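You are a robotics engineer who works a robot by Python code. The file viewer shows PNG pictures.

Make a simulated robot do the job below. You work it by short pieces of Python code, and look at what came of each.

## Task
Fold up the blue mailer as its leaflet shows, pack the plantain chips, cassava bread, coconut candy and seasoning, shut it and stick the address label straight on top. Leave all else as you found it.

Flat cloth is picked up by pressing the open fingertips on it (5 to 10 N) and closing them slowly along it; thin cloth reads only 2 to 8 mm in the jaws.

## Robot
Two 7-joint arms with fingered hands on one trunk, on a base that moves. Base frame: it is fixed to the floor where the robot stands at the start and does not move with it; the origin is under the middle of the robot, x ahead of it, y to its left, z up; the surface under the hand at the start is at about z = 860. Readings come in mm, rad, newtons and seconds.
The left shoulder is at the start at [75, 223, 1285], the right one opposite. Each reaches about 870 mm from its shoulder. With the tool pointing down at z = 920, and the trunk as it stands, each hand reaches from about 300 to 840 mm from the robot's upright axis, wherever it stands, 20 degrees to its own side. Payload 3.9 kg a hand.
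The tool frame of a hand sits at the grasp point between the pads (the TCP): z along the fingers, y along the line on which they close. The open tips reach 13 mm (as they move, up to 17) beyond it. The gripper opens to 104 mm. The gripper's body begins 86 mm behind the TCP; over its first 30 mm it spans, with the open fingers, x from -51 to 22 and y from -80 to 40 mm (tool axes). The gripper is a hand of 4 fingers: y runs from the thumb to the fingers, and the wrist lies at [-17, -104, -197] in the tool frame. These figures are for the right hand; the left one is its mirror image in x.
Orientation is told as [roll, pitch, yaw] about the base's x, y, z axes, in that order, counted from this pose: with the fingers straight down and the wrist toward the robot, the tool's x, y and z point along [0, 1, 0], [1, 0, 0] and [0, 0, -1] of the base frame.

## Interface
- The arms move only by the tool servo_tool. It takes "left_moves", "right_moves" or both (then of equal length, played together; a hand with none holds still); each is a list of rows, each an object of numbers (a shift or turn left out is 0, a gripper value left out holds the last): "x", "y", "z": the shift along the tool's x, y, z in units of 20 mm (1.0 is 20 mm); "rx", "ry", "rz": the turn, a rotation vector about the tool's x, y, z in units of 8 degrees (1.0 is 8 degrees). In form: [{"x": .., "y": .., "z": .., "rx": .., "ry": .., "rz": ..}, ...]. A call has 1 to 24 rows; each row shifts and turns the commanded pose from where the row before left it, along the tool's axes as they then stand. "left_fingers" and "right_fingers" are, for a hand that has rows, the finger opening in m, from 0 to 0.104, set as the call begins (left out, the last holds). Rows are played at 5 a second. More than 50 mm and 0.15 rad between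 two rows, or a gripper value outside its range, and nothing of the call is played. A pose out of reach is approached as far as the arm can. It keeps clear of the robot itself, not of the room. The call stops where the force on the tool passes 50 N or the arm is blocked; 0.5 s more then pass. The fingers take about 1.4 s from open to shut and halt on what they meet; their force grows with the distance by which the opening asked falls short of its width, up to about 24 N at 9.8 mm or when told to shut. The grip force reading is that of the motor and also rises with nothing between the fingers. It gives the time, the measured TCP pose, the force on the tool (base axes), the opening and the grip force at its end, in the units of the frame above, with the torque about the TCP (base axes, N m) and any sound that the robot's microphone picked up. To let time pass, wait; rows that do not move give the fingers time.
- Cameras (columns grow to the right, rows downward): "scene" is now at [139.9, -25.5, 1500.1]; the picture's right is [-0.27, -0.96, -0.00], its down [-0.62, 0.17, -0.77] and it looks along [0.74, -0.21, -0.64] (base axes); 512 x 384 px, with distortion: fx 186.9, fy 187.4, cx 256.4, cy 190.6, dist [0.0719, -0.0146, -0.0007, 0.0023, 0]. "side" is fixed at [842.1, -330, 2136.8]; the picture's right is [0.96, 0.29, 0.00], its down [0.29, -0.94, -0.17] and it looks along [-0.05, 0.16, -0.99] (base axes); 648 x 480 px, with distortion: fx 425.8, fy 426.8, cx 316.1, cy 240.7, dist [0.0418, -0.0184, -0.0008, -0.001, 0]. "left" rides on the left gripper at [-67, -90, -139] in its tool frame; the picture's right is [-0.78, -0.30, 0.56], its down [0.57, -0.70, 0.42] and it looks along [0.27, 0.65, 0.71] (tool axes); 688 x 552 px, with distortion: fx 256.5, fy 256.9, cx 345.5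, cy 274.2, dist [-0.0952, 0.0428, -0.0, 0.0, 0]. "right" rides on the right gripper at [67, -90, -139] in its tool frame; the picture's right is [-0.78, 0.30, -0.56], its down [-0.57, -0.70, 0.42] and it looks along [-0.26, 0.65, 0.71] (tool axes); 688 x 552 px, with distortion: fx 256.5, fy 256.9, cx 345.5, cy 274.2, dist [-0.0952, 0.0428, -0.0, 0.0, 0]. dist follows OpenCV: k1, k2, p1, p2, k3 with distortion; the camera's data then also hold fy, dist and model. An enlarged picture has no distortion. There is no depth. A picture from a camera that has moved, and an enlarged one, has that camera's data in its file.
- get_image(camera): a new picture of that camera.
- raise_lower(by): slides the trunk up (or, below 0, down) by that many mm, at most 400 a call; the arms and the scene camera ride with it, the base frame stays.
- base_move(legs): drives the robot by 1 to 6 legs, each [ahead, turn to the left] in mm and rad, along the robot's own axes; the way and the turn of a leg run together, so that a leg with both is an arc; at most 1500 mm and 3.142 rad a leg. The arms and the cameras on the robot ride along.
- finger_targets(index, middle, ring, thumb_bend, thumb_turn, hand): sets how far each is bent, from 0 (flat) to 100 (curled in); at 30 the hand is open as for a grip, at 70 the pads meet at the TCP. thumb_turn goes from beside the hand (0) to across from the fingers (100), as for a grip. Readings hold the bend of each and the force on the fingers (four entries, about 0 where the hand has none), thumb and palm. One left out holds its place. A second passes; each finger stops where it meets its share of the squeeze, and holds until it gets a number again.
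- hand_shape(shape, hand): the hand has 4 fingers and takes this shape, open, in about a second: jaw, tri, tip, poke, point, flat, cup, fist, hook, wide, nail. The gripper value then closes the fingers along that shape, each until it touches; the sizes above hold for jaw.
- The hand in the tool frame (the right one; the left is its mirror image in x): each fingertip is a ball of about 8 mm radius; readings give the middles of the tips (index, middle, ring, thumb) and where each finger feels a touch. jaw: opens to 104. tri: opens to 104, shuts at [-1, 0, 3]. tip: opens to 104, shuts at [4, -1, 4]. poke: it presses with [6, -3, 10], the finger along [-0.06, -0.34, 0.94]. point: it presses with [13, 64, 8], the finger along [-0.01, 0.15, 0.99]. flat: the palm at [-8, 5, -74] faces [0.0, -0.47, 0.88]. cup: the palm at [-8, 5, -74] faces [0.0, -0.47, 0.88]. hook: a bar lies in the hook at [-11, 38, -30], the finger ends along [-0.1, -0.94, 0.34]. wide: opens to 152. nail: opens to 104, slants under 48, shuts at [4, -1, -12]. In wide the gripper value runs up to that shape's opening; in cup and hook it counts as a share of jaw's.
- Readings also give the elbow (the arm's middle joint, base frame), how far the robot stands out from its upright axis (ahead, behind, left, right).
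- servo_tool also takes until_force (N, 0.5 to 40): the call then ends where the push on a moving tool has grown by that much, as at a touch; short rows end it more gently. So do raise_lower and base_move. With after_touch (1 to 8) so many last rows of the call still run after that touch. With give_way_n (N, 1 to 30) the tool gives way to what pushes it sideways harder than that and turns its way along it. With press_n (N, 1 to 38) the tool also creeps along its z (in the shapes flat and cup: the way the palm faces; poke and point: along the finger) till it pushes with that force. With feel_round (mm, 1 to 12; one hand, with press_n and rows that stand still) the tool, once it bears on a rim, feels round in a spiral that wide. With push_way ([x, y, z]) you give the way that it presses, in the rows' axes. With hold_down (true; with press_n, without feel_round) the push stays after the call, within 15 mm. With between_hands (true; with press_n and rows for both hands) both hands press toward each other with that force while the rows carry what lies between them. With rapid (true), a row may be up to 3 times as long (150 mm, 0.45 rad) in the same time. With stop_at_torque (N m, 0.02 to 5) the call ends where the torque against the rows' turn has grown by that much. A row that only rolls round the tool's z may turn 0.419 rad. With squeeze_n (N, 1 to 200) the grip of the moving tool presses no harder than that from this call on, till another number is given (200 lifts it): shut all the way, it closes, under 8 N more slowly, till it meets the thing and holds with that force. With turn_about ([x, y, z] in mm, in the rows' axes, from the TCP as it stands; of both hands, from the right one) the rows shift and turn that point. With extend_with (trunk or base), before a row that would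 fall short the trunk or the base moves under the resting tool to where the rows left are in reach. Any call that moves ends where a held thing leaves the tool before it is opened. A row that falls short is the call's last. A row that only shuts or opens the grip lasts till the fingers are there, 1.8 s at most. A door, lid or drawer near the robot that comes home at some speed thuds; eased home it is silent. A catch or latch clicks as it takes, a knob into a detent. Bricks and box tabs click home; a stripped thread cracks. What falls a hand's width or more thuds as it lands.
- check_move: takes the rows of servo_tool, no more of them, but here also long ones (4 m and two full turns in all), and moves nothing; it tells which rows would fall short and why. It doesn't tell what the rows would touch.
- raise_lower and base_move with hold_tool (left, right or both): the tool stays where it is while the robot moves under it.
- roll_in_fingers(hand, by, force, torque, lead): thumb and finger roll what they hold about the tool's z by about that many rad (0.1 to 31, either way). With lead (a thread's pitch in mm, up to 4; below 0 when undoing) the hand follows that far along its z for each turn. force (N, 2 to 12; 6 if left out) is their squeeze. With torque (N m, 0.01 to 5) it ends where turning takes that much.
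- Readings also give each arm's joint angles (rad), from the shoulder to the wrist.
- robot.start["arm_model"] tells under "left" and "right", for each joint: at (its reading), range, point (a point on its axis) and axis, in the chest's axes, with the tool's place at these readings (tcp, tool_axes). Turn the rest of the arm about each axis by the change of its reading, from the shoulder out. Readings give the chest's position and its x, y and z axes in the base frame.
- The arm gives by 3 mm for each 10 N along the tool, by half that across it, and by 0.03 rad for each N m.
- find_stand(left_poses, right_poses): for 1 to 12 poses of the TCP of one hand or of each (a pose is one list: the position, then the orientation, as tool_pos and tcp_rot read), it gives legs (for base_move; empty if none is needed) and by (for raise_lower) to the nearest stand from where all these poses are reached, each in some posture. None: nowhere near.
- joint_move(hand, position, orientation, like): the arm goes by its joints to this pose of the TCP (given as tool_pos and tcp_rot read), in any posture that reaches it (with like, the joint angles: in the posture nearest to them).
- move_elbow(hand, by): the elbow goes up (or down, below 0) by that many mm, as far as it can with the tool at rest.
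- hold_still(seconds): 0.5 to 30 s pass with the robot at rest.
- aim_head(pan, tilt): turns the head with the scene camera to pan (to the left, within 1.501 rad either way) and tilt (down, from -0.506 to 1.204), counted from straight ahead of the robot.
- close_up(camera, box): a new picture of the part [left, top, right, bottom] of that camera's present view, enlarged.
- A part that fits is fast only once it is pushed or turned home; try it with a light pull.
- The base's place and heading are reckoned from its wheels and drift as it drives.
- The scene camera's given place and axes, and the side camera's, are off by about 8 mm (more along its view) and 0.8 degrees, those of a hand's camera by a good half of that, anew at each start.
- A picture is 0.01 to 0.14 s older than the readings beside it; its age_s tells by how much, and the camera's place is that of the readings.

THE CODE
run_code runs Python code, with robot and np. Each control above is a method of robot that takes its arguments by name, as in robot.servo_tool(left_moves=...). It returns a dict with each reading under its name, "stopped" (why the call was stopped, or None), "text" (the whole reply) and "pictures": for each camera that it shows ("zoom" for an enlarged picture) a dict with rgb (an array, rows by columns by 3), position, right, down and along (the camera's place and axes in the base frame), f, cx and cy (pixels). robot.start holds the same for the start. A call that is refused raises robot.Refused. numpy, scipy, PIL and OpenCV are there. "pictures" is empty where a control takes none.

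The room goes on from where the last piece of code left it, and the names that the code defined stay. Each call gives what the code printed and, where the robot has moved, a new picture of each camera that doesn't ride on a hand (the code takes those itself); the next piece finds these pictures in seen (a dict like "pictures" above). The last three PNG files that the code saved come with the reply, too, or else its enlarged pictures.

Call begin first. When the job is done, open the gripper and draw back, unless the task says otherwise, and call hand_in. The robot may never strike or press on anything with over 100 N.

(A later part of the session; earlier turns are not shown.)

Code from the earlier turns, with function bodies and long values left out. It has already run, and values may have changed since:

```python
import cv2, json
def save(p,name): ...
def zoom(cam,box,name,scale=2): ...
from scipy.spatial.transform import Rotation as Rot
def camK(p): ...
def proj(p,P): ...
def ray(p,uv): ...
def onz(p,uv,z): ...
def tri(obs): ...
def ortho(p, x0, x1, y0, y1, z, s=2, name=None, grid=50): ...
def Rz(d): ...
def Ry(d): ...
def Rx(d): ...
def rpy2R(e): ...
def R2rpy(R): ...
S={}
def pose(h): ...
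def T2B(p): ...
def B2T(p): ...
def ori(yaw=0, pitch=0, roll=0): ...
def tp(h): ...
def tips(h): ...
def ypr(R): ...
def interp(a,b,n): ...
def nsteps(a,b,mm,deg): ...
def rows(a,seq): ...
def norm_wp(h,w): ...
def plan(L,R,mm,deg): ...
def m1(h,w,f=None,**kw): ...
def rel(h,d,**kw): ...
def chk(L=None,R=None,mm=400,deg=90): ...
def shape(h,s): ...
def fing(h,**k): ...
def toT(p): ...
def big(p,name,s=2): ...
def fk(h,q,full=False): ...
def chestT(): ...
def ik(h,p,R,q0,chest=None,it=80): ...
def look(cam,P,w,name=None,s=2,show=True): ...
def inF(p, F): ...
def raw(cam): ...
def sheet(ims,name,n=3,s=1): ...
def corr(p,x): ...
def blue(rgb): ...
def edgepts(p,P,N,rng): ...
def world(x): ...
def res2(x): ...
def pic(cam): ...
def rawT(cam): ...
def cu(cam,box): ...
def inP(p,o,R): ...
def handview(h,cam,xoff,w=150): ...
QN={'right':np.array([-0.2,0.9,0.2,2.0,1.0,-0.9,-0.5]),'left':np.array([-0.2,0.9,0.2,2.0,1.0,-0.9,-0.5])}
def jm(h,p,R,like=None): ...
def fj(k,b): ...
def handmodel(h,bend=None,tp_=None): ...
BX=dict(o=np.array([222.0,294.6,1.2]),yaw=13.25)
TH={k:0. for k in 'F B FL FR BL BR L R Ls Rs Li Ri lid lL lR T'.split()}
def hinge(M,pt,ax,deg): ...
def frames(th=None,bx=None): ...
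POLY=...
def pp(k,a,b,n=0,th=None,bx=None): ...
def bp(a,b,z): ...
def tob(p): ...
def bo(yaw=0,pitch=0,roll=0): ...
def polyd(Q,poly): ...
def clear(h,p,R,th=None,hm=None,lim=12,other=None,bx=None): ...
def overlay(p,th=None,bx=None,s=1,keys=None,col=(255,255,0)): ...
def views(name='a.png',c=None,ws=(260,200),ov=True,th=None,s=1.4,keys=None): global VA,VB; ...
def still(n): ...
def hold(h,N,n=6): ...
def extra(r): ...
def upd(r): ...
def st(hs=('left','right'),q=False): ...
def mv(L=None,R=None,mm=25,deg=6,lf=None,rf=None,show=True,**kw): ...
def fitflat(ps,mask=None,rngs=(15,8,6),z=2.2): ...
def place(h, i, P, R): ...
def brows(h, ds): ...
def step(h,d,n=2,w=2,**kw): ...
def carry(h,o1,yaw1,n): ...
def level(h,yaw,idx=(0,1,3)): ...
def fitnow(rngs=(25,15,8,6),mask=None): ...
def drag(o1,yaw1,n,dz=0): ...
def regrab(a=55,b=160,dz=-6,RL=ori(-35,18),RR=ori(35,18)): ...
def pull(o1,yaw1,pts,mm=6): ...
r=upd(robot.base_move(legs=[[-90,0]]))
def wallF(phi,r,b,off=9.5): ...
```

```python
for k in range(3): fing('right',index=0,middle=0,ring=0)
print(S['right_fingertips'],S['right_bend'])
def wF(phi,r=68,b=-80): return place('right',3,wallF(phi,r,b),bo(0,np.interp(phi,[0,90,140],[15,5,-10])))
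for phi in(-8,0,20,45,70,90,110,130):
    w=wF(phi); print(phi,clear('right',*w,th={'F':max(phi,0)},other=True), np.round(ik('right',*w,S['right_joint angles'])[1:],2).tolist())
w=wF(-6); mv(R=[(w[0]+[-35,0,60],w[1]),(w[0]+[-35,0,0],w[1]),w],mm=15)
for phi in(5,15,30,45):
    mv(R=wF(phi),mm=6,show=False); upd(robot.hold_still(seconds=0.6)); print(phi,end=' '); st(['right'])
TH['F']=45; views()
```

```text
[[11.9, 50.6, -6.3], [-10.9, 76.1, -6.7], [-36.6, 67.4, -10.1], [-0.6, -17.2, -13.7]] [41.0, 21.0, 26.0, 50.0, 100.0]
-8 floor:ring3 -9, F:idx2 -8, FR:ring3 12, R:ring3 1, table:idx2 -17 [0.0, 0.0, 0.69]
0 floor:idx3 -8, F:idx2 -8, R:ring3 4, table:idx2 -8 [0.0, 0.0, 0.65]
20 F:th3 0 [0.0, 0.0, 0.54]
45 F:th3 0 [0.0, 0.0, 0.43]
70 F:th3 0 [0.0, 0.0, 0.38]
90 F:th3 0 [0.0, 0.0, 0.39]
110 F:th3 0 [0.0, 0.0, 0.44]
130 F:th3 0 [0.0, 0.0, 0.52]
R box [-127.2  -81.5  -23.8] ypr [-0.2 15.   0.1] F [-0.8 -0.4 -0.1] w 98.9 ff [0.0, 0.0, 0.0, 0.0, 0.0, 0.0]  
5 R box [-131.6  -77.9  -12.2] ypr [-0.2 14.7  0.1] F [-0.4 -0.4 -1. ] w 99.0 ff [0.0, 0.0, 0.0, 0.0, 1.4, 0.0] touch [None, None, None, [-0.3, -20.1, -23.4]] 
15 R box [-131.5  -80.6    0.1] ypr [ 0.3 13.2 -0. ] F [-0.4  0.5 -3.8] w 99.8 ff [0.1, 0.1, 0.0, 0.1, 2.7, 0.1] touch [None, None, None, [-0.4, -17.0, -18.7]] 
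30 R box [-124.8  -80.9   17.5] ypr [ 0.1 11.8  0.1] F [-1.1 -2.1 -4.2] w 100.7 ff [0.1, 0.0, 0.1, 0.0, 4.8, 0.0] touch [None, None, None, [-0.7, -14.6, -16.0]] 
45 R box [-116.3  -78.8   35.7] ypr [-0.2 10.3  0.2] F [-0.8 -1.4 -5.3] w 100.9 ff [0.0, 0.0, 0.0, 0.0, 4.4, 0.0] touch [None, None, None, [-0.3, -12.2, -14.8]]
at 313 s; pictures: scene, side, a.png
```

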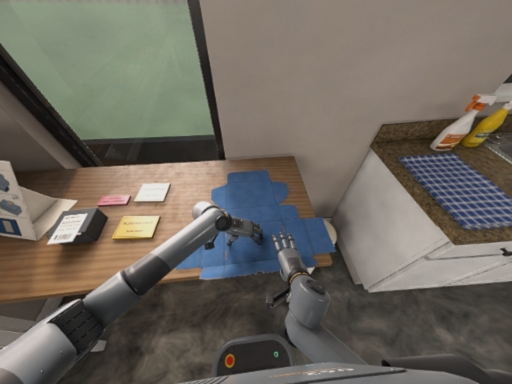

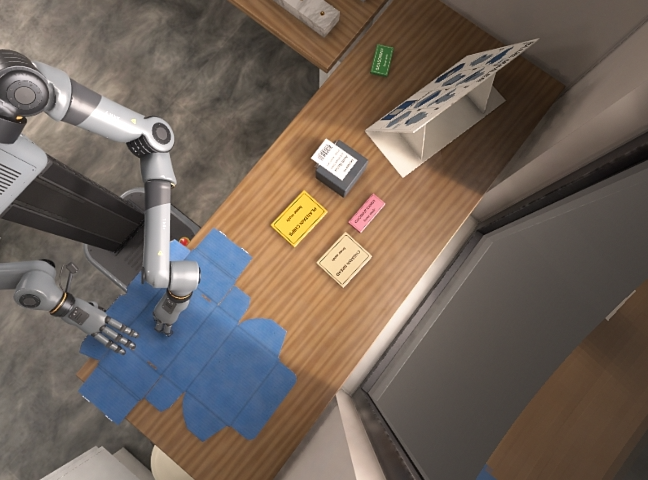

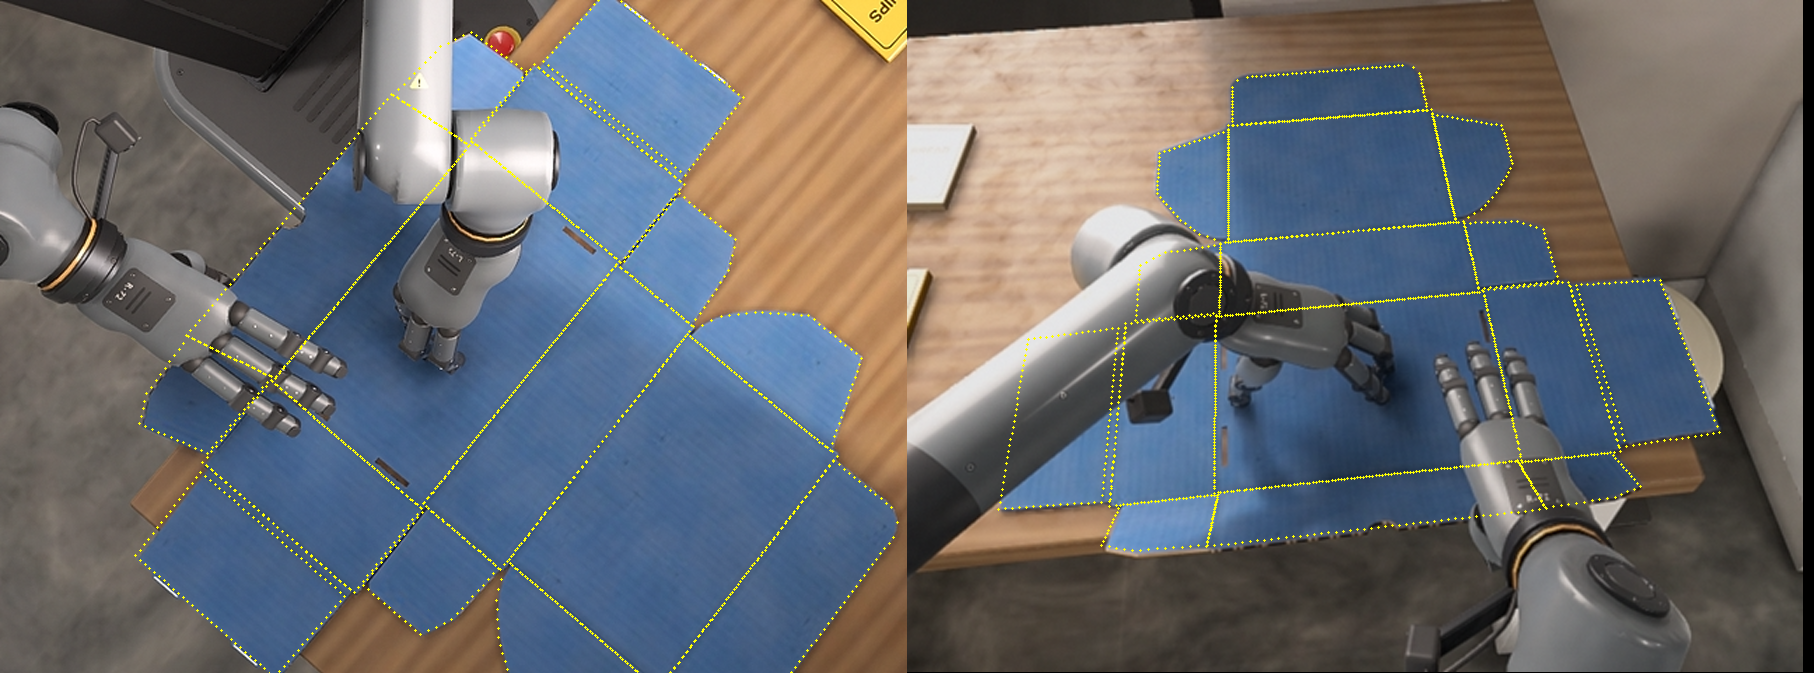

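```python
def settle(h,n=4):
    for k in range(n):
        a=np.array(S[h+'_fingertips']); upd(robot.hold_still(seconds=0.6))
        if abs(np.array(S[h+'_fingertips'])-a).max()<1.5: break
for phi in(60,75,90,100,90,80,70,60,50):
    mv(R=wF(phi),mm=6,show=False); upd(robot.hold_still(seconds=0.6)); t=tob(tips('right')[3]); print(phi,np.degrees(np.arctan2(t[2]-1.2,-81.5-t[0])).round(1),end=' '); st(['right'])
TH['F']=70; views()
```

```text
60 52.7 R box [-103.1  -80.    46.9] ypr [-0.2  8.1 -0.3] F [-1.7 -0.6 -4.2] w 100.9 ff [0.0, 0.0, 0.0, 0.0, 4.0, 0.0] touch [None, None, None, [-0.2, -12.7, -13.9]] 
75 67.8 R box [-88.7 -80.4  57.3] ypr [ 0.1  6.5 -0. ] F [-3.1  0.9 -3.8] w 100.9 ff [0.0, 0.0, 0.0, 0.1, 3.6, 0.1] touch [None, None, None, [0.2, -12.4, -12.4]] 
90 83.0 R box [-71.5 -79.9  60.3] ypr [0.1 5.2 0.3] F [-3.1  0.9 -2.4] w 100.5 ff [0.1, 0.0, 0.0, 0.0, 3.3, 0.0] touch [None, None, None, [0.4, -11.8, -10.7]] 
100 90.4 R box [-62.6 -80.1  57.8] ypr [ 0.3  1.8 -0.2] F [-2.7 -0.7  0.8] w 100.0 ff [0.0, 0.1, 0.0, 0.1, 3.2, 0.1] touch [None, None, None, [-1.9, -10.4, -8.9]] 
90 83.5 R box [-71.2 -81.7  57.7] ypr [-0.3  4.9  0. ] F [-1.1  0.1  0.4] w 99.6 ff [0.0, 0.0, 0.0, 0.0, 1.8, 0.0] touch [None, None, None, [0.8, -9.8, -12.3]] 
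80 72.8 R box [-83.5 -79.6  58.2] ypr [-0.2  6.2 -0.2] F [-1.6  0.5 -0.9] w 99.6 ff [0.0, 0.0, 0.0, 0.0, 1.1, 0.0] touch [None, None, None, [0.1, -10.3, -12.3]] 
70 63.2 R box [-94.8 -80.4  53.2] ypr [-0.1  7.2  0.2] F [-1.   0.9 -0.2] w 99.0 ff [0.0, 0.0, 0.0, 0.0, 0.5, 0.1] touch [None, None, None, [0.5, -8.7, -15.1]] 
60 51.1 R box [-107.4  -80.5   45.9] ypr [-0.1  8.3  0.1] F [0.4 0.3 0.4] w 98.9 ff [0.1, 0.1, 0.0, 0.0, 0.0, 0.1]  
50 42.4 R box [-111.6  -81.3   35.8] ypr [0.  9.4 0. ] F [-0.4  1.  -1. ] w 98.9 ff [0.1, 0.1, 0.0, 0.0, 0.0, 0.0]
at 330 s; pictures: scene, side, a.png
```

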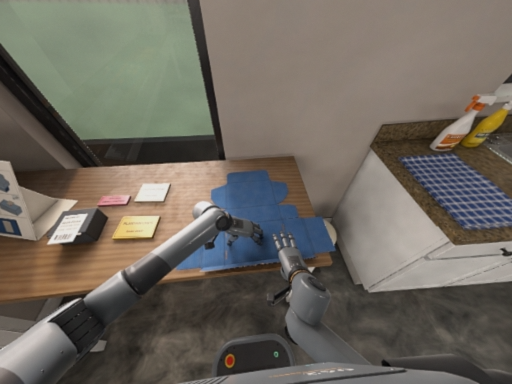

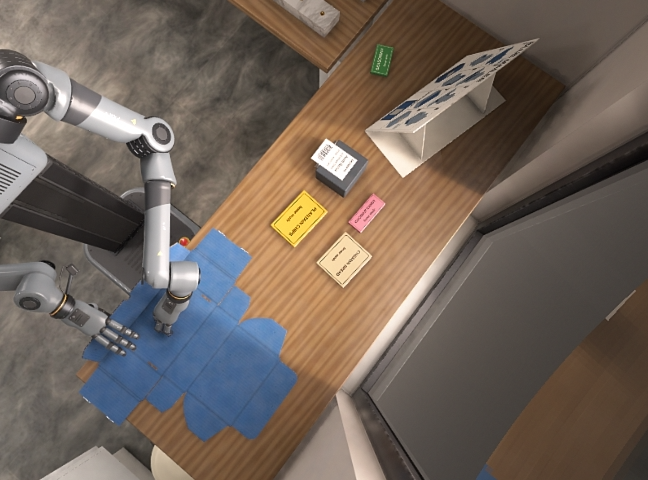

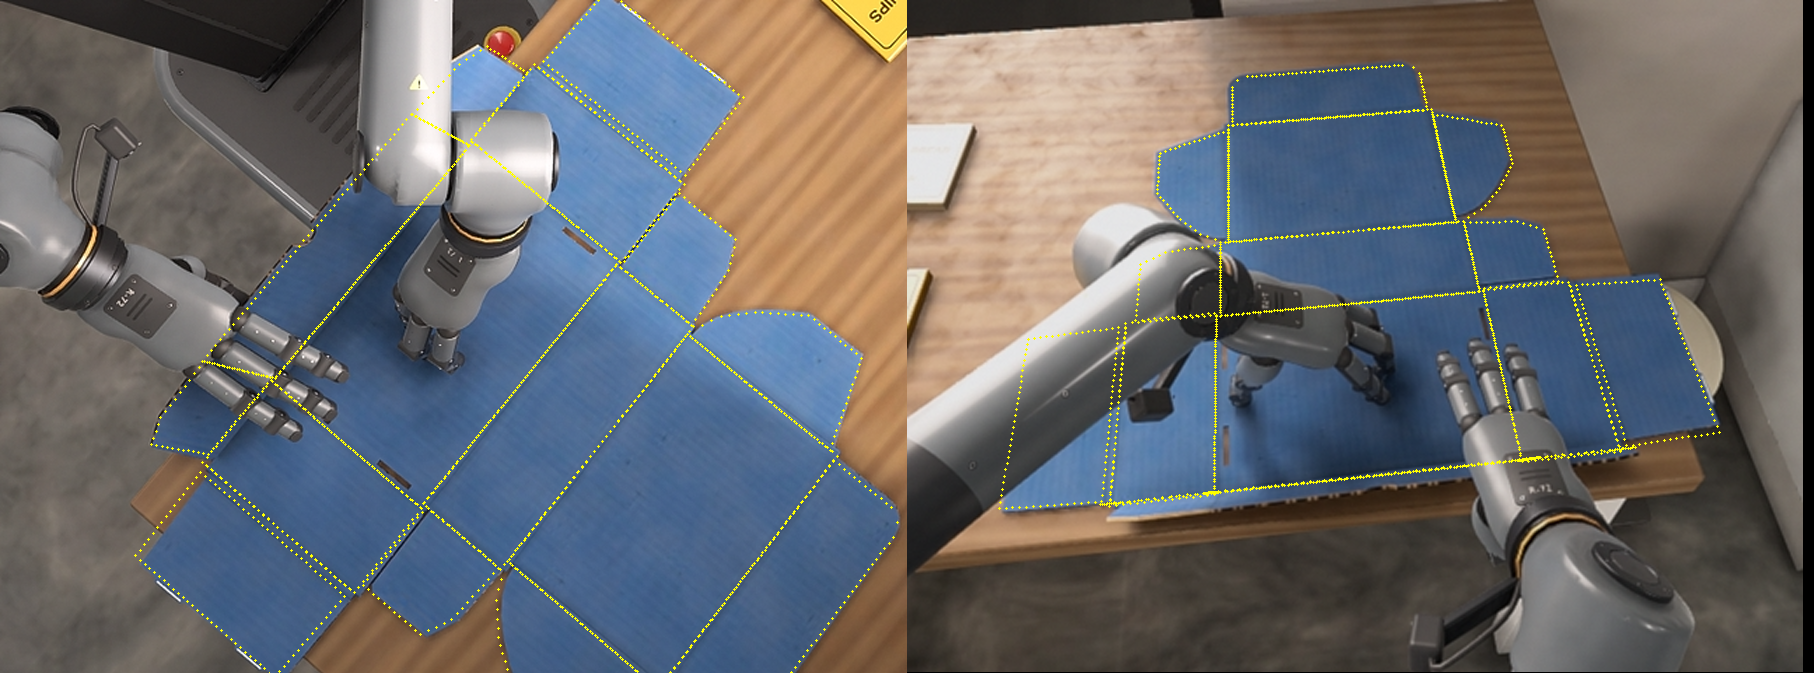

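```python
def gradimg(p):
    if 'G' not in p:
        f=cv2.GaussianBlur(p['rgb'].astype(np.float32),(0,0),0.9); f=np.log(f+12)
        p['G']=(cv2.Sobel(f,cv2.CV_32F,1,0,ksize=3),cv2.Sobel(f,cv2.CV_32F,0,1,ksize=3))
    return p['G']
def occluded(c,W,Fm,skip):
    occ=np.zeros(len(W),bool)
    for k,M in Fm.items():
        if k==skip: continue
        c2=(c-M[:3,3])@M[:3,:3]; Q=(W-M[:3,3])@M[:3,:3]; cross=(Q[:,2]*c2[2]<0)&(abs(Q[:,2])>2.5)
        if not cross.any(): continue
        t=Q[:,2]/(Q[:,2]-c2[2]+1e-9); X=Q+(c2-Q)*t[:,None]; X[:,2]=0
        occ|=cross&(polyd(X,POLY[k])<1e-6)
    return occ
def score(ps,keys,th=None,bx=None):
    Fm=frames(th,bx); tot=0;n=0
    for k in keys:
        M=Fm[k]; P=np.array(POLY[k],float);P=np.r_[P,P[:1]]; A=[];D=[]
        for a,b in zip(P[:-1],P[1:]):
            m=max(1,int(np.linalg.norm(b-a)/6)); t=(np.arange(m)+.5)/m; A.append(a+(b-a)*t[:,None]); D.append(np.tile((b-a)/np.linalg.norm(b-a),(m,1)))
        A=np.concatenate(A);D=np.concatenate(D); W=np.c_[A,np.zeros(len(A))]@M[:3,:3].T+M[:3,3]; Dw=np.c_[D,np.zeros(len(A))]@M[:3,:3].T
        for p in ps:
            uv=proj(p,W); d=proj(p,W+Dw)-uv; d/=np.linalg.norm(d,axis=1,keepdims=True)+1e-9; gx,gy=gradimg(p); H,Wd=gx.shape[:2]
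            ok=(uv[:,0]>1)&(uv[:,0]<Wd-2)&(uv[:,1]>1)&(uv[:,1]<H-2)&~occluded(p['position'],W,Fm,k)
            n+=len(W)
            if not ok.any(): continue
            u=uv[ok].astype(np.float32)[None]; X=cv2.remap(gx,u[...,0],u[...,1],cv2.INTER_LINEAR)[0];Y=cv2.remap(gy,u[...,0],u[...,1],cv2.INTER_LINEAR)[0]; d=d[ok]
            gn=np.linalg.norm(X*-d[:,1:]+Y*d[:,:1],axis=1); gt=np.linalg.norm(X*d[:,:1]+Y*d[:,1:],axis=1); tot+=np.sqrt(np.clip(gn-2*gt,0,1)).sum()
    return tot/n
KIDS={'F':['F','FL','FR'],'B':['B','BL','BR','lid','lL','lR','T'],'lid':['lid','lL','lR','T'],'L':['L','Ls','Li'],'R':['R','Rs','Ri'],'Ls':['Ls','Li'],'Rs':['Rs','Ri']}
def est(k,lo,hi,ps=None,keys=None,stp=1):
    ps=ps or [VA,VB]; xs=np.arange(lo,hi+.1,stp); sc=np.array([score(ps,keys or KIDS.get(k,[k]),{k:x}) for x in xs]); TH[k]=float(xs[sc.argmax()]); print(k,'=',TH[k],'score',sc.max().round(3),'med',np.median(sc).round(3))
def estpose(ps=None,keys=None,r=6):
    ps=ps or [VA,VB]; keys=keys or list(POLY); x=np.r_[BX['o'][:2],BX['yaw']]; f=lambda x:score(ps,keys,None,dict(o=np.r_[x[:2],BX['o'][2]],yaw=x[2])); best=f(x)
    for s in(r,r/2,r/4,r/8,0.4):
        for it in range(4):
            imp=False
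            for d in([1,0,0],[0,1,0],[0,0,.3],[-1,0,0],[0,-1,0],[0,0,-.3]):
                y=x+np.array(d)*s; v=f(y)
                if v>best: best,x,imp=v,y,True
            if not imp: break
    BX['o'][:2]=x[:2];BX['yaw']=float(x[2]); print('pose',x.round(2).tolist(),round(best,3))
def shot(c=None,ws=(260,200)):
    global VA,VB
    c=bp(20,0,40) if c is None else c; VA=look('side',c,ws[0]);VB=look('scene',c,ws[1])
def show(name='a.png',s=1.4,keys=None,ps=None): sheet([overlay(p,s=s*648/p['rgb'].shape[1],keys=keys) for p in (ps or [VA,VB])],name,2)
est('F',40,90); estpose()
rel('left',[0,0,20],show=False); mv(L=(bp(15,45,19),bo(-90,2.5,0)),mm=10,show=False); hold('left',18,10)
mv(R=[wF(p) for p in range(60,131,10)],mm=8); upd(robot.hold_still(seconds=1)); shot(); est('F',100,140)
mv(R=[wF(p) for p in range(120,69,-10)],mm=12); shot(); est('F',60,110); show()
```

```text
F = 70.0 score 0.392 med 0.259
pose [114.0, 274.35, 0.68] 0.458
L box [17.5 44.3 12.5] ypr [-90.1   2.5   0.6] F [-1.   2.9 18.7] w 102.2 ff [0.0, 6.0, 0.0, 0.0, 12.4, 0.1] touch [None, [8.1, 63.7, 11.8], None, [0.2, -61.4, 7.0]] 
R box [-31.3 -78.8  45.1] ypr [ 0.4 -7.2 -0. ] F [-4.2 -1.   1.2] w 100.6 ff [0.1, 0.1, 0.1, 0.1, 4.1, 0.0] touch [None, None, None, [-5.0, -11.4, -3.2]] 
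F = 127.0 score 0.354 med 0.289
R box [-92.6 -81.9  52.2] ypr [-0.2  7.3  0. ] F [-0.1 -0.3 -0.5] w 98.7 ff [0.0, 0.1, 0.0, 0.0, 0.0, 0.0]  
F = 70.0 score 0.399 med 0.261
at 343 s; pictures: scene, side, a.png
```

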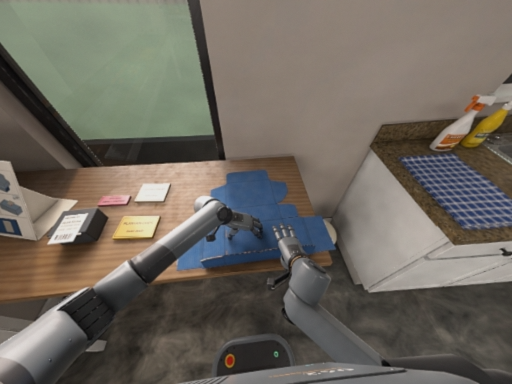

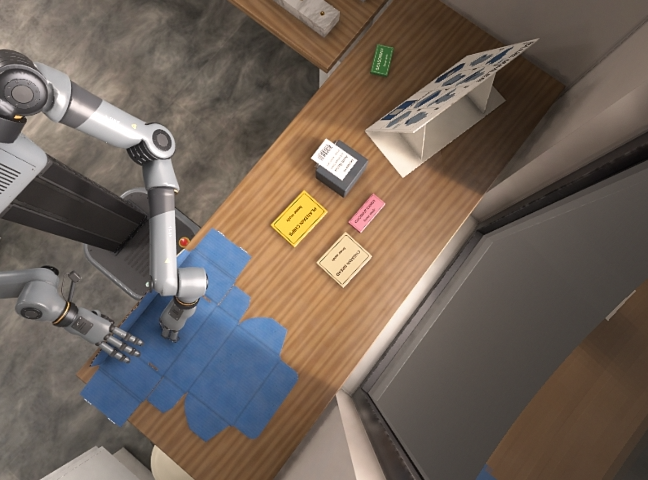

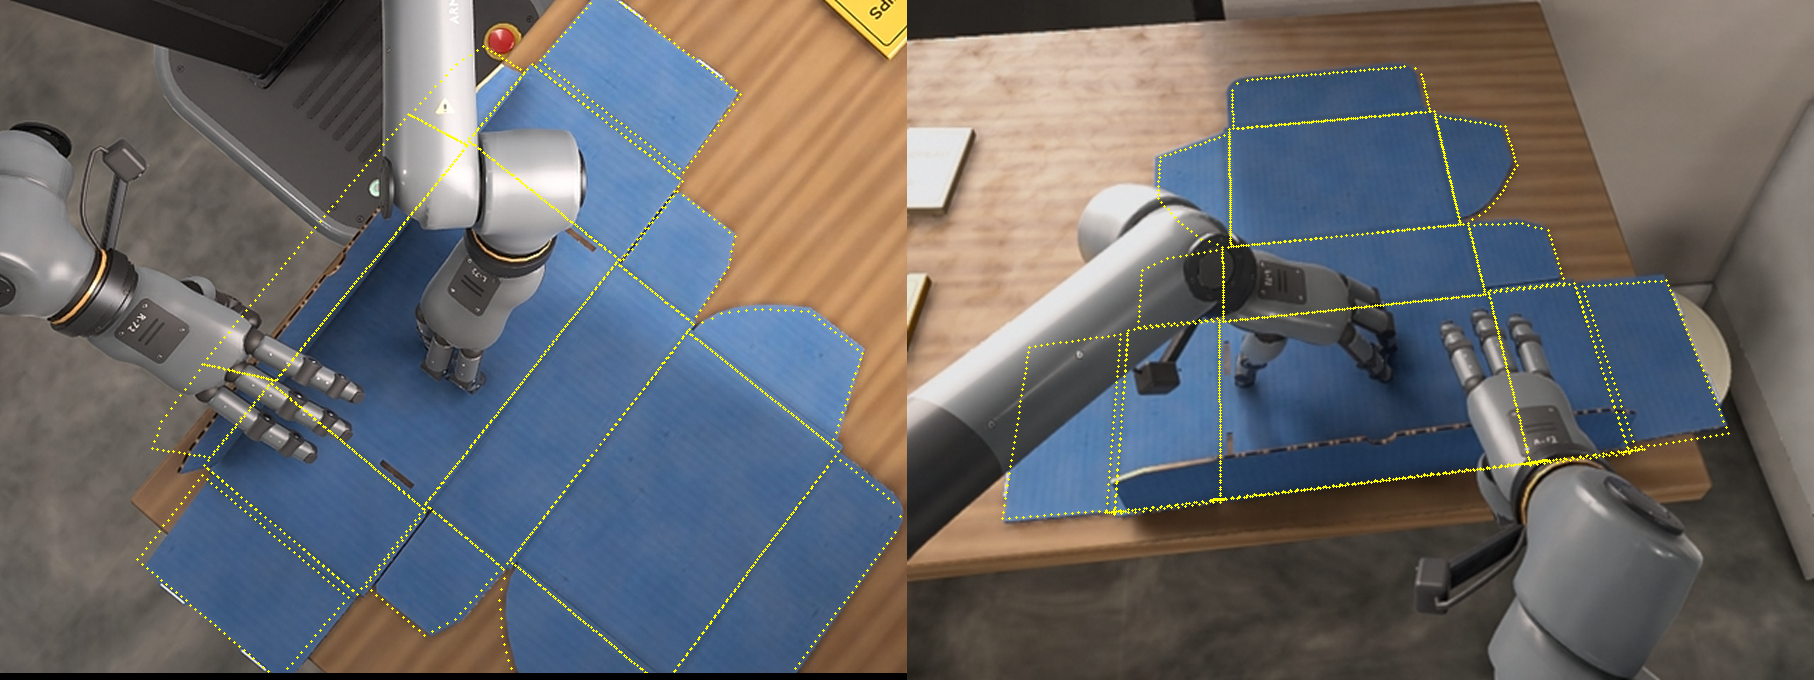

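```python
def est(k,lo,hi,ps=None,keys=None,stp=1):
    ps=ps or [VA,VB]; xs=np.arange(lo,hi+.1,stp); sc=np.array([score(ps,keys or KIDS.get(k,[k]),{k:x}) for x in xs]); TH[k]=float(xs[sc.argmax()])
    pk=[i for i in range(len(xs)) if sc[i]==sc[max(0,i-3):i+4].max()]; pk=sorted(pk,key=lambda i:-sc[i])[:3]
    print(k,[(float(xs[i]),round(float(sc[i]),3)) for i in pk],'med',round(float(np.median(sc)),3))
est('F',76,110)
upd(robot.hold_still(seconds=20)); shot(); est('F',76,110,ps=[VA,VB,pic('left'),pic('right')]); show(ps=[VA,VB,pic('left'),pic('right')],s=1.2)
```

```text
F [(91.0, 0.376), (108.0, 0.262), (81.0, 0.252)] med 0.258
F [(93.0, 0.332), (103.0, 0.266)] med 0.25
at 367 s; pictures: scene, side, a.png
```

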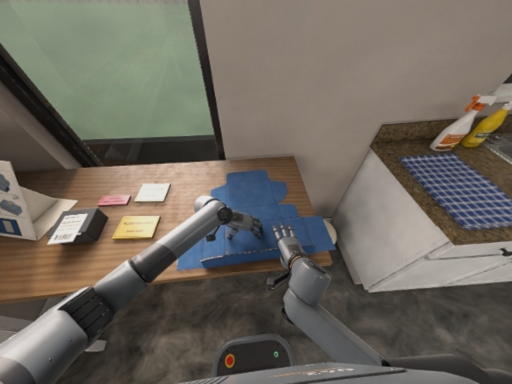

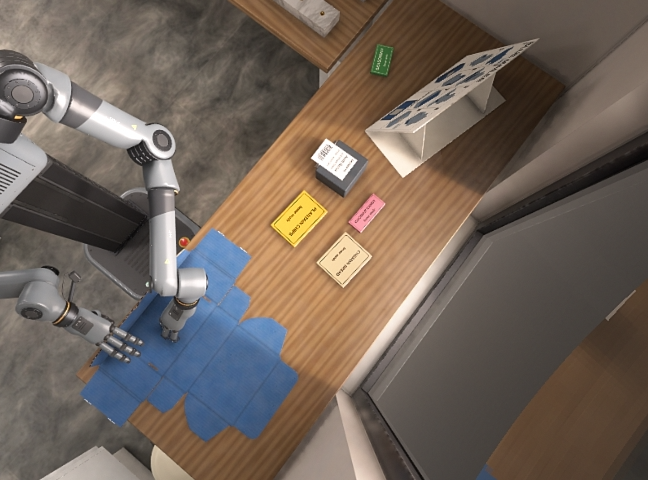

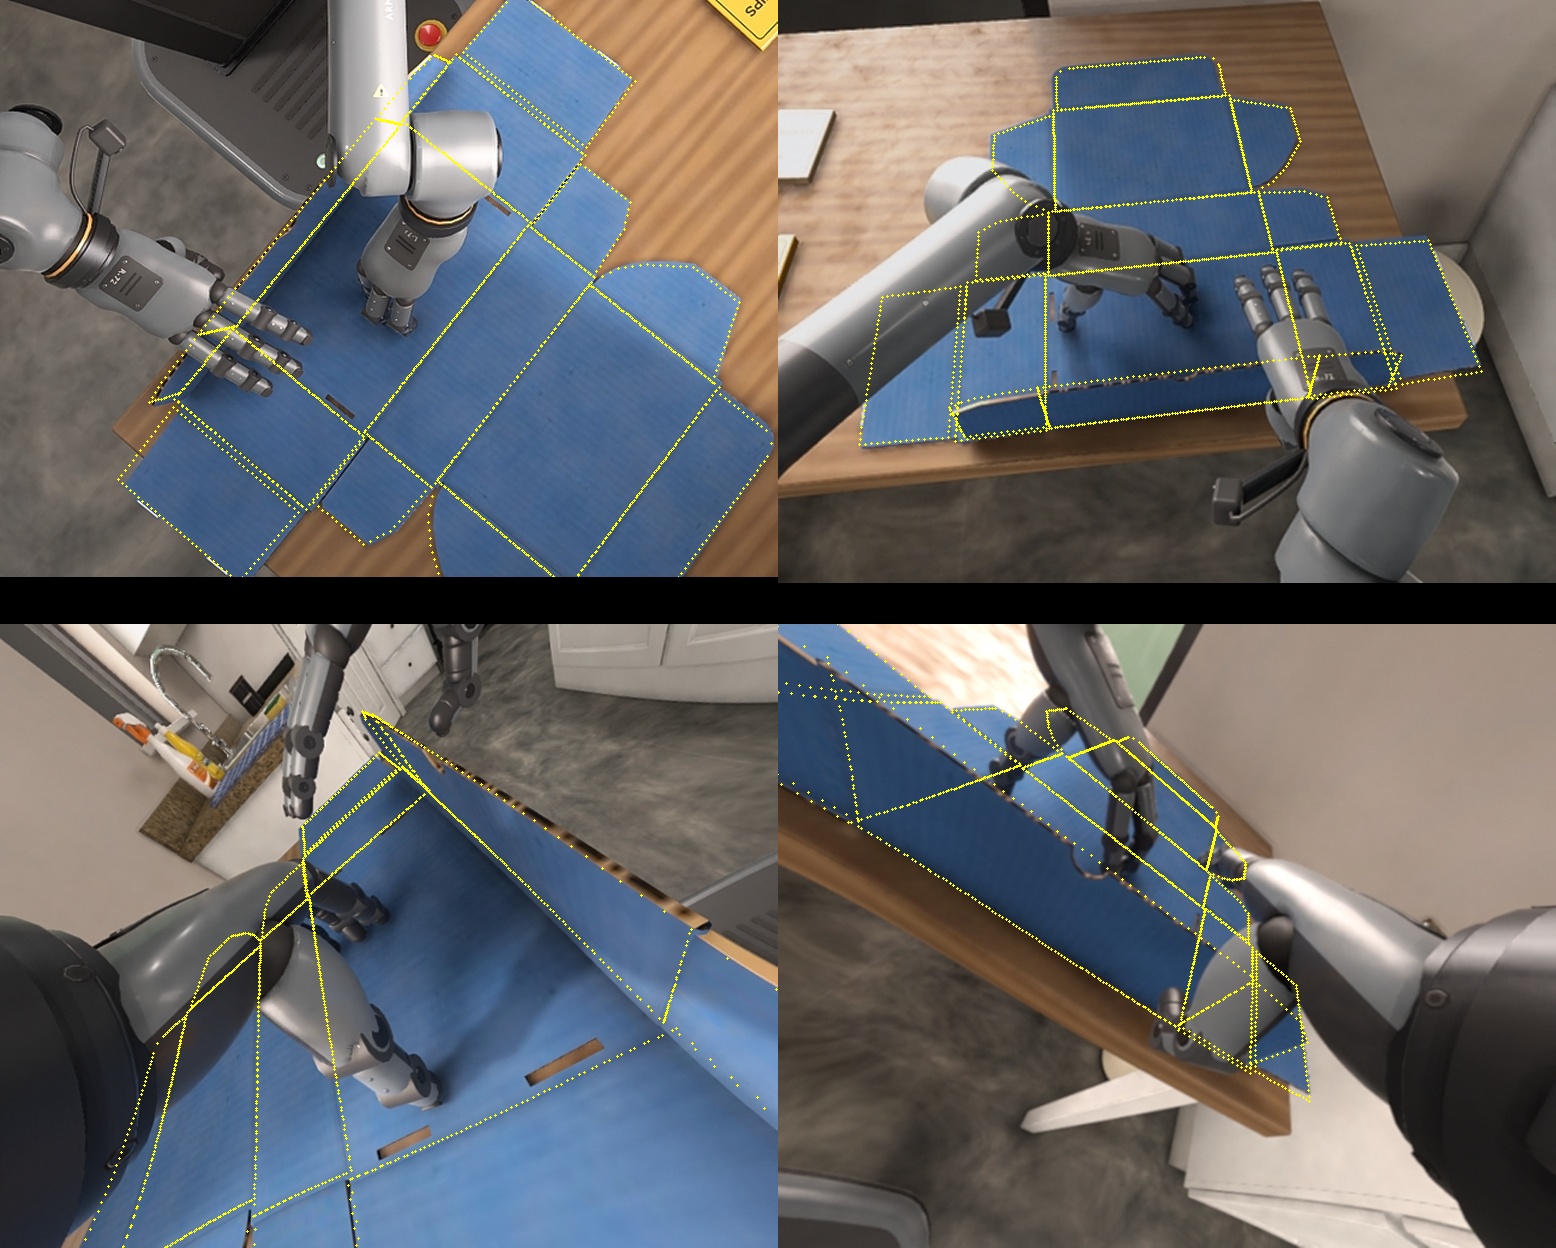

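```python
TH['F']=92
mv(L=(tp('left')[0]+[0,0,125],None),R=(tp('right')[0]+[-10,0,70],None),show=False)
mv(L=(bp(0,260,140),bo(-70,0)),show=False)
shape('right','jaw'); mv(R=(bp(-79.5,10,125),bo(0,0)),rf=50); settle('right'); print(S['right_fingertips'])
shot(); estpose()
mv(R=(bp(-79.5,10,58),bo(0,0)),mm=12)
def grip(h,w,sq=None,n=2):
    kw={h+'_moves':still(n),h+'_fingers':w/1000}
    if sq: kw['squeeze_n']=sq
    r=upd(robot.servo_tool(**kw)); extra(r); settle(h); st([h])
grip('right',0,8)
def carry2(h,o1,yaw1,mm=8,dz=0):
    p,R=tp(h); Q=Rz(yaw1-BX['yaw']); o=np.r_[o1,BX['o'][2]]
    m1(h,(o+Q@(p-BX['o'])+[0,0,dz],Q@R),mm=mm,deg=2); BX['o']=o; BX['yaw']=yaw1
carry2('right',[54,290],0)
shot(); estpose(); ortho(VA,-60,150,-40,200,0,3,'b.png',20); show()
```

```text
R box [-78.7  10.5 126.3] ypr [ 0.1  0.1 -0.3] F [-0.1  0.2  0.7] w 50.4 ff [0.1, 0.0, 0.1, 0.1, 0.0, 0.1]  
[[9.9, 33.3, 3.9], [-10.5, 33.5, 4.3], [-32.4, 33.5, 0.5], [0.0, -33.2, 3.6]]
pose [114.75, 276.2, 1.57] 0.471
R box [-80.5   9.6  57.7] ypr [-0.1 -0.1 -0.1] F [ 0.2 -1.2  0.8] w 49.8 ff [0.0, 0.0, 0.0, 0.0, 0.0, 0.1]  
R box [-80.4  10.5  59.3] ypr [ 0.   0.1 -0.1] F [-0.5 -0.5  0.7] w 0.1 ff [4.7, 0.1, 3.0, 0.0, 7.6, 0.1] touch [[7.4, -1.9, 5.7], None, [-29.9, -3.1, 2.0], [-0.4, -5.0, 3.0]] 
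R box [-139.5   27.6   59.1] ypr [-1.3  0.2  0.2] F [ 0.6 -0.1 -0.3] w 0.1 ff [5.8, 0.0, 1.8, 0.1, 7.6, 0.0] touch [[7.1, -1.0, 4.4], None, [-29.0, -4.1, 0.7], [-0.4, -4.0, 2.3]] 
pose [56.25, 281.0, -3.15] 0.467
at 383 s; pictures: scene, side, b.png, a.png
```

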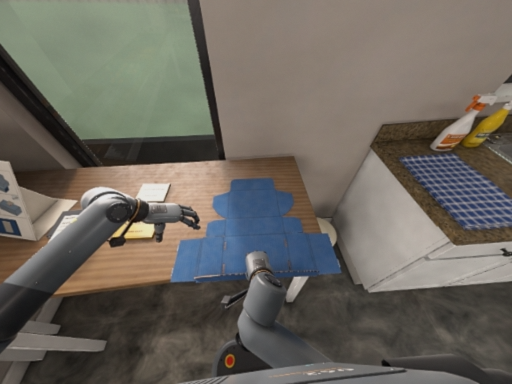

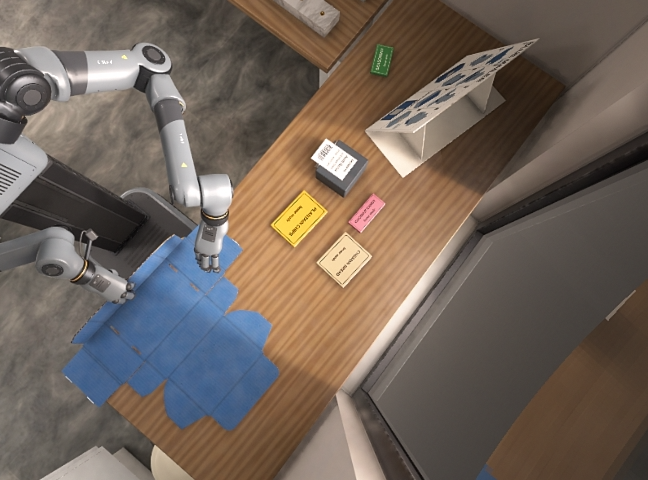

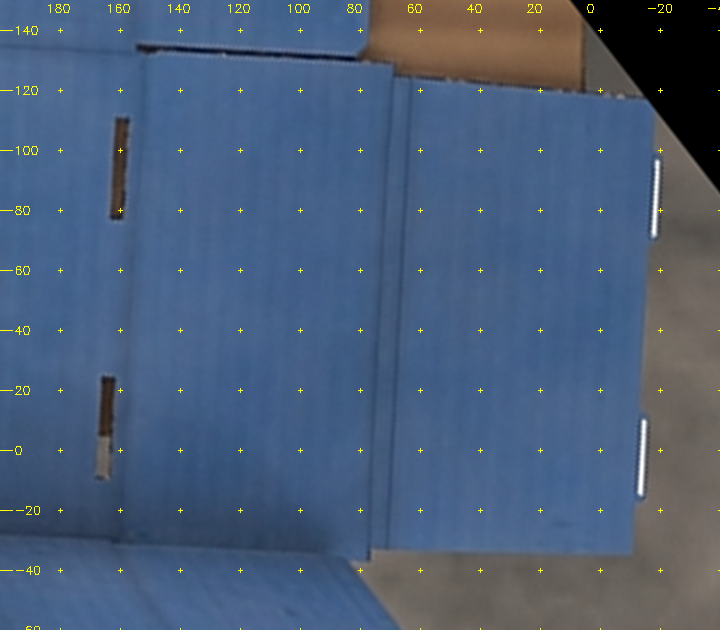

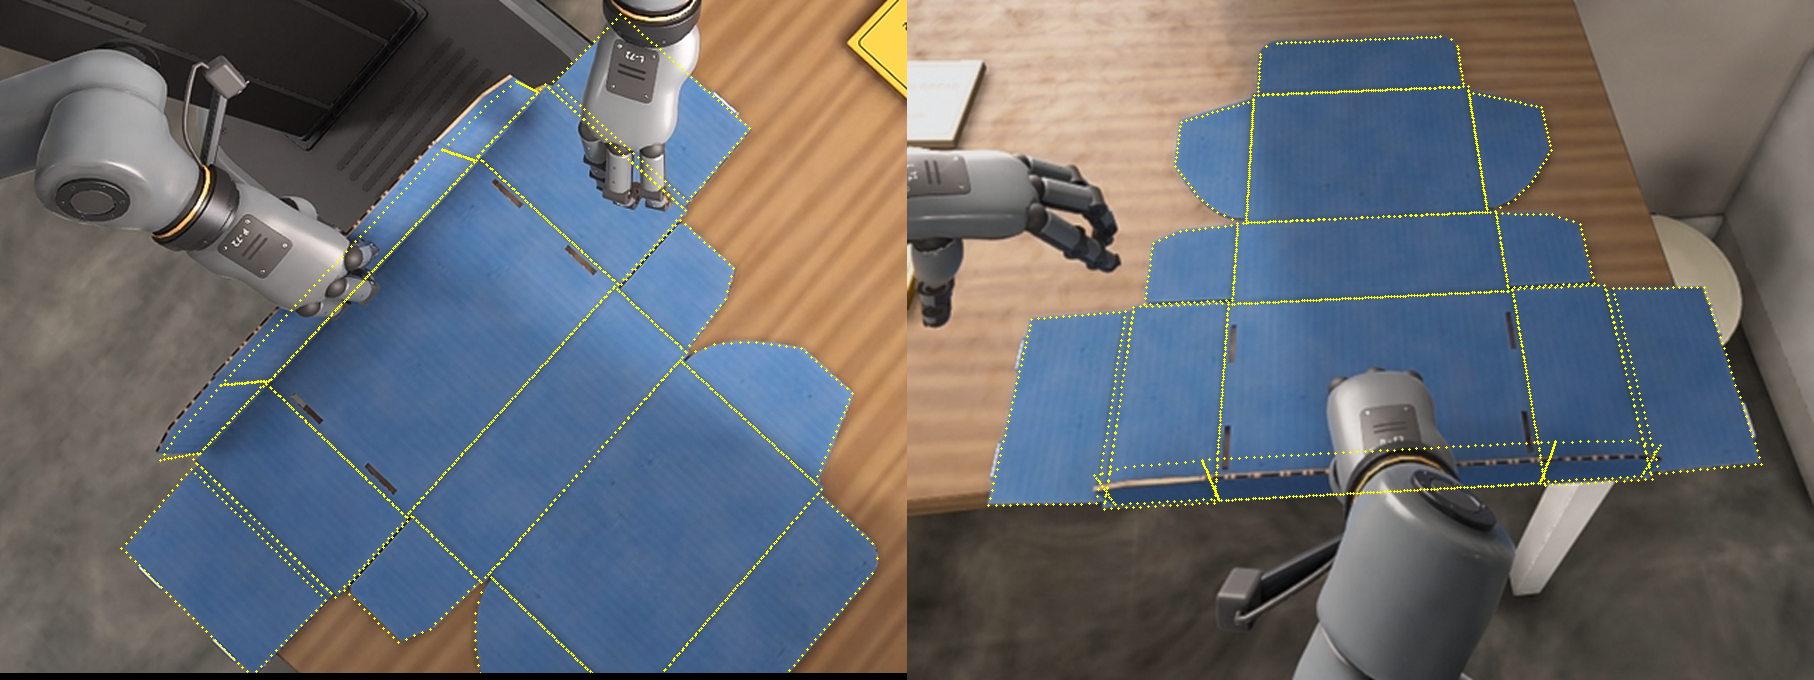

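```python
carry2('right',[52,290],0.8); shot(); estpose()
shape('left','flat'); settle('left'); print(S['left_fingertips'])
def lidpt(phi,r,b,off=9.5): return pp('B',81.5+r,b,-off,th={'B':phi})
c,C=chestT()
for du,dz in((0,0),(0,-80),(50,-70),(90,-100)):
    ch=(c+[du,0,dz],C); out=[]
    for yaw in(-90,-70):
        for phi in(10,45,90,123):
            w=place('left',0,lidpt(phi,150,150),bo(yaw,12)); s=ik('left',*w,QN['left'],ch,60); out.append(round(s[3],2) if s[1]<2 else 'X')
    s=ik('right',*tp('right'),S['right_joint angles'],ch); out.append(('pinch',round(s[3],2),round(s[1])))
    s=ik('right',bp(30,-150,-40),bo(90,20),QN['right'],ch); out.append(('flat',round(s[3],2),round(s[1])))
    s=ik('right',bp(30,-150,-40),bo(70,20),QN['right'],ch); out.append(('flat70',round(s[3],2),round(s[1])))
    print(du,dz,str(out).replace('np.float64',''))
```

```text
R box [-87.9  16.7  58.6] ypr [ 6.8 -0.1  0.2] F [ 0.1 -0.7 -0.1] w 0.1 ff [6.5, 0.0, 0.9, 0.1, 7.2, 0.0] touch [[7.8, -0.2, 5.1], None, [-29.0, -4.7, 1.3], [0.7, -5.3, 2.0]] 
pose [50.5, 284.4, -3.7] 0.462
[[-16.5, 95.0, -24.1], [11.0, 106.1, -19.2], [38.3, 95.2, -19.3], [-42.0, 55.8, -47.1]]
0 0 ['X', 'X', (0.68), (0.71), 'X', (0.9), (0.67), (0.44), ('pinch', (0.41), 0), ('flat', (0.79), 0), ('flat70', (0.9), 0)]
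0 -80 ['X', (0.55), (0.64), (0.55), (0.86), (0.85), (0.52), (0.28), ('pinch', (0.22), 0), ('flat', (0.79), 0), ('flat70', (0.62), 0)]
50 -70 [(0.32), (0.63), (0.66), (0.39), (0.92), (0.83), (0.36), (0.15), ('pinch', (0.18), 0), ('flat', (0.68), 0), ('flat70', (0.52), 0)]
90 -100 [(0.65), (0.65), (0.46), (0.22), (0.93), (0.61), (0.19), 'X', ('pinch', (0.08), 0), ('flat', (0.48), 0), ('flat70', (0.34), 0)]
at 386 s; pictures: scene, side, 494_zoom.png, 497_zoom.png
```

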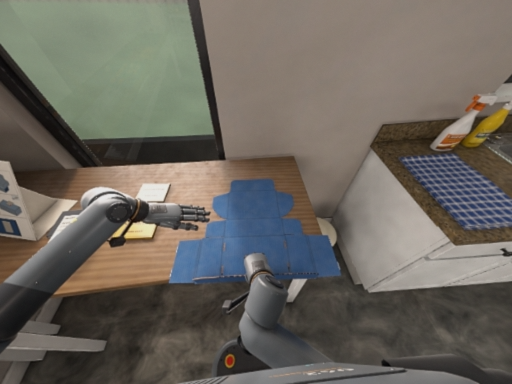

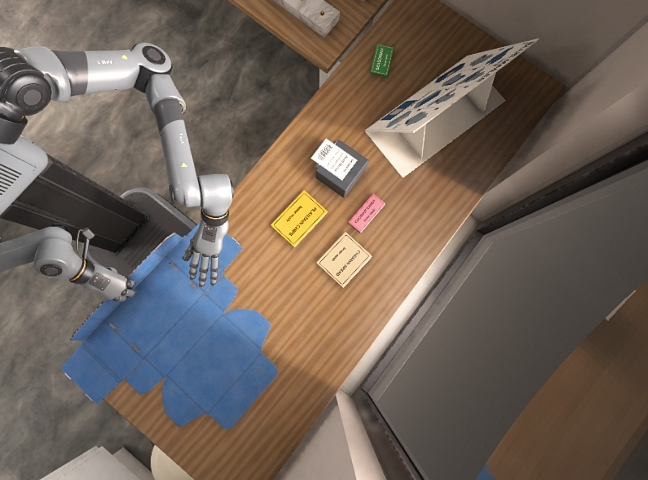

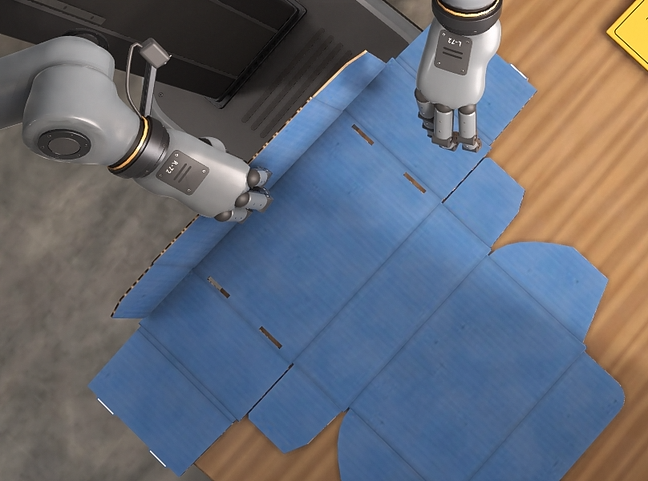

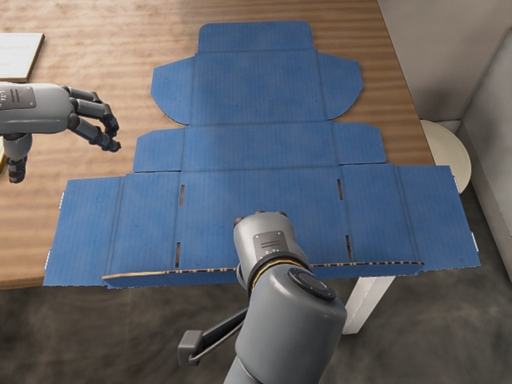

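```python
r=upd(robot.raise_lower(by=-80,hold_tool='both')); extra(r); st(q=True)
RLf=bo(-75,12)
w=place('left',0,bp(240,225,60),RLf); mv(L=w); print(clear('left',*place('left',0,bp(240,225,13),RLf),lim=30))
def rotabout(w,pt,ax,deg):
    Q=Rot.from_rotvec(np.radians(deg)*np.array(ax,float)).as_matrix(); return (pt+Q@(w[0]-pt),Q@w[1])
w0=tp('right'); PIV=np.array([5,0,0.])
mv(R=(w0[0],bo(3,0)),show=False,squeeze_n=15); w0=tp('right')
mv(R=[rotabout(w0,PIV,[0,-1,0],d) for d in (4,8,12)],mm=3,deg=2)
shot(); p=pic('left'); sheet([VA['rgb'],VB['rgb'],p['rgb']],'a.png',3)
```

```text
L box [ 41.9 252.4 139.8] ypr [-65.7  -0.   -0.1] F [ 0.2 -0.5 -0.2] w 96.1 ff [0.0, 0.1, 0.1, 0.0, 0.1, 0.0]  q [0.15, 0.98, -0.19, 2.19, 1.39, -1.32, -0.51] elb [-223.  787.  263.]
R box [-82.   12.5  58.8] ypr [ 7.3 -0.1  0.2] F [-1.   0.7  1. ] w 0.1 ff [6.5, 0.0, 0.8, 0.0, 7.3, 0.0] touch [[7.8, -1.4, 4.9], None, [-29.0, -5.5, 1.3], [0.2, -5.1, 2.7]] q [-0.26, 0.32, -1.04, 2.31, -0.55, -1.48, 0.85] elb [-359.   43.  145.]
L box [233.6 314.5  17.4] ypr [-75.1  12.3   0.2] F [-0.6  0.1  0.8] w 96.1 ff [0.0, 0.1, 0.0, 0.0, 0.1, 0.0]  
lL:mid3 24, table:ring3 -0
R box [-93.9  13.3  52.1] ypr [ 3.7 12.2  0.2] F [-1.6  1.3  4.4] w 0.1 ff [9.7, 2.5, 3.2, 0.0, 15.5, 0.0] touch [[6.6, -1.7, 4.0], [-11.3, -2.0, 2.4], [-28.8, -4.2, 1.4], [0.8, -5.2, 3.4]]
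at 393 s; pictures: scene, side
```

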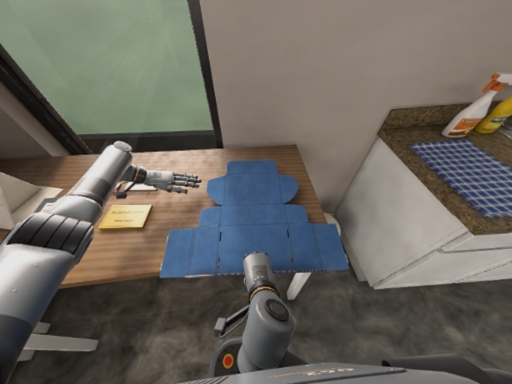

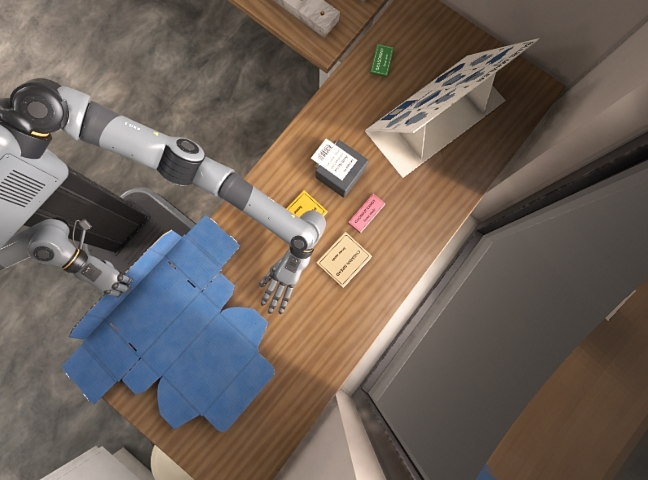

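```python
sheet([overlay(VA),overlay(VB,s=648/512),overlay(p)],'b.png',3)
save(p,'c.png')
```

```text
at 393 s; pictures: c.png
```

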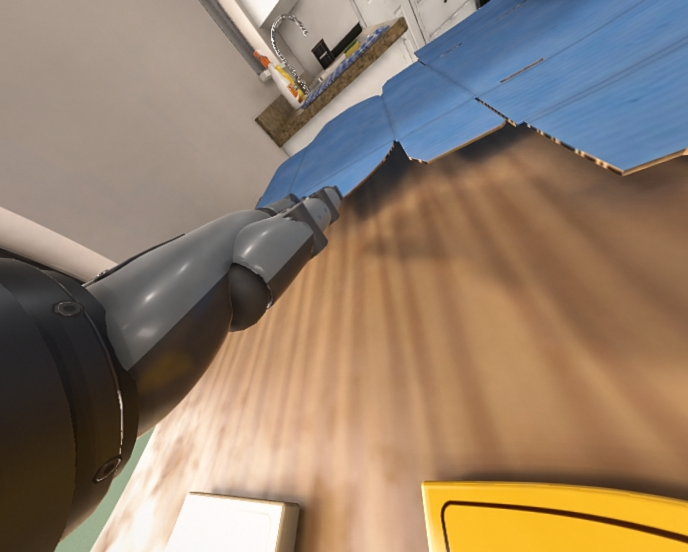

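```python
def onb(p,uv,b):
    c,v=ray(p,[uv]); c=tob(c); v=v[0]@Rz(BX['yaw']); return c+v*(b-c[1])/v[1]
print(onb(p,(397,143),117),onb(p,(508,121),203),onb(p,(622,173),296.5),onb(p,(428,160),200))
mv(R=[rotabout(w0,PIV,[0,-1,0],d) for d in (15,18)],mm=3,deg=2)
shot(); p=pic('left'); sheet([overlay(VA),overlay(VB,s=648/512),p['rgb']],'a.png',2,1.2)
```

```text
[161.  117.   24.2] [ 80.3 203.   21.7] [ 70.2 296.5  18.2] [140.3 200.   27.8]
R box [-100.4   12.8   42.8] ypr [ 3.1 17.9 -0.2] F [-1.   0.8  3.6] w 0.1 ff [9.5, 2.6, 3.3, 0.0, 15.1, 0.0] touch [[7.4, -1.2, 4.2], [-10.3, -2.2, 2.9], [-29.3, -3.7, 1.1], [0.3, -4.3, 2.4]]
at 394 s; pictures: scene, side, a.png
```

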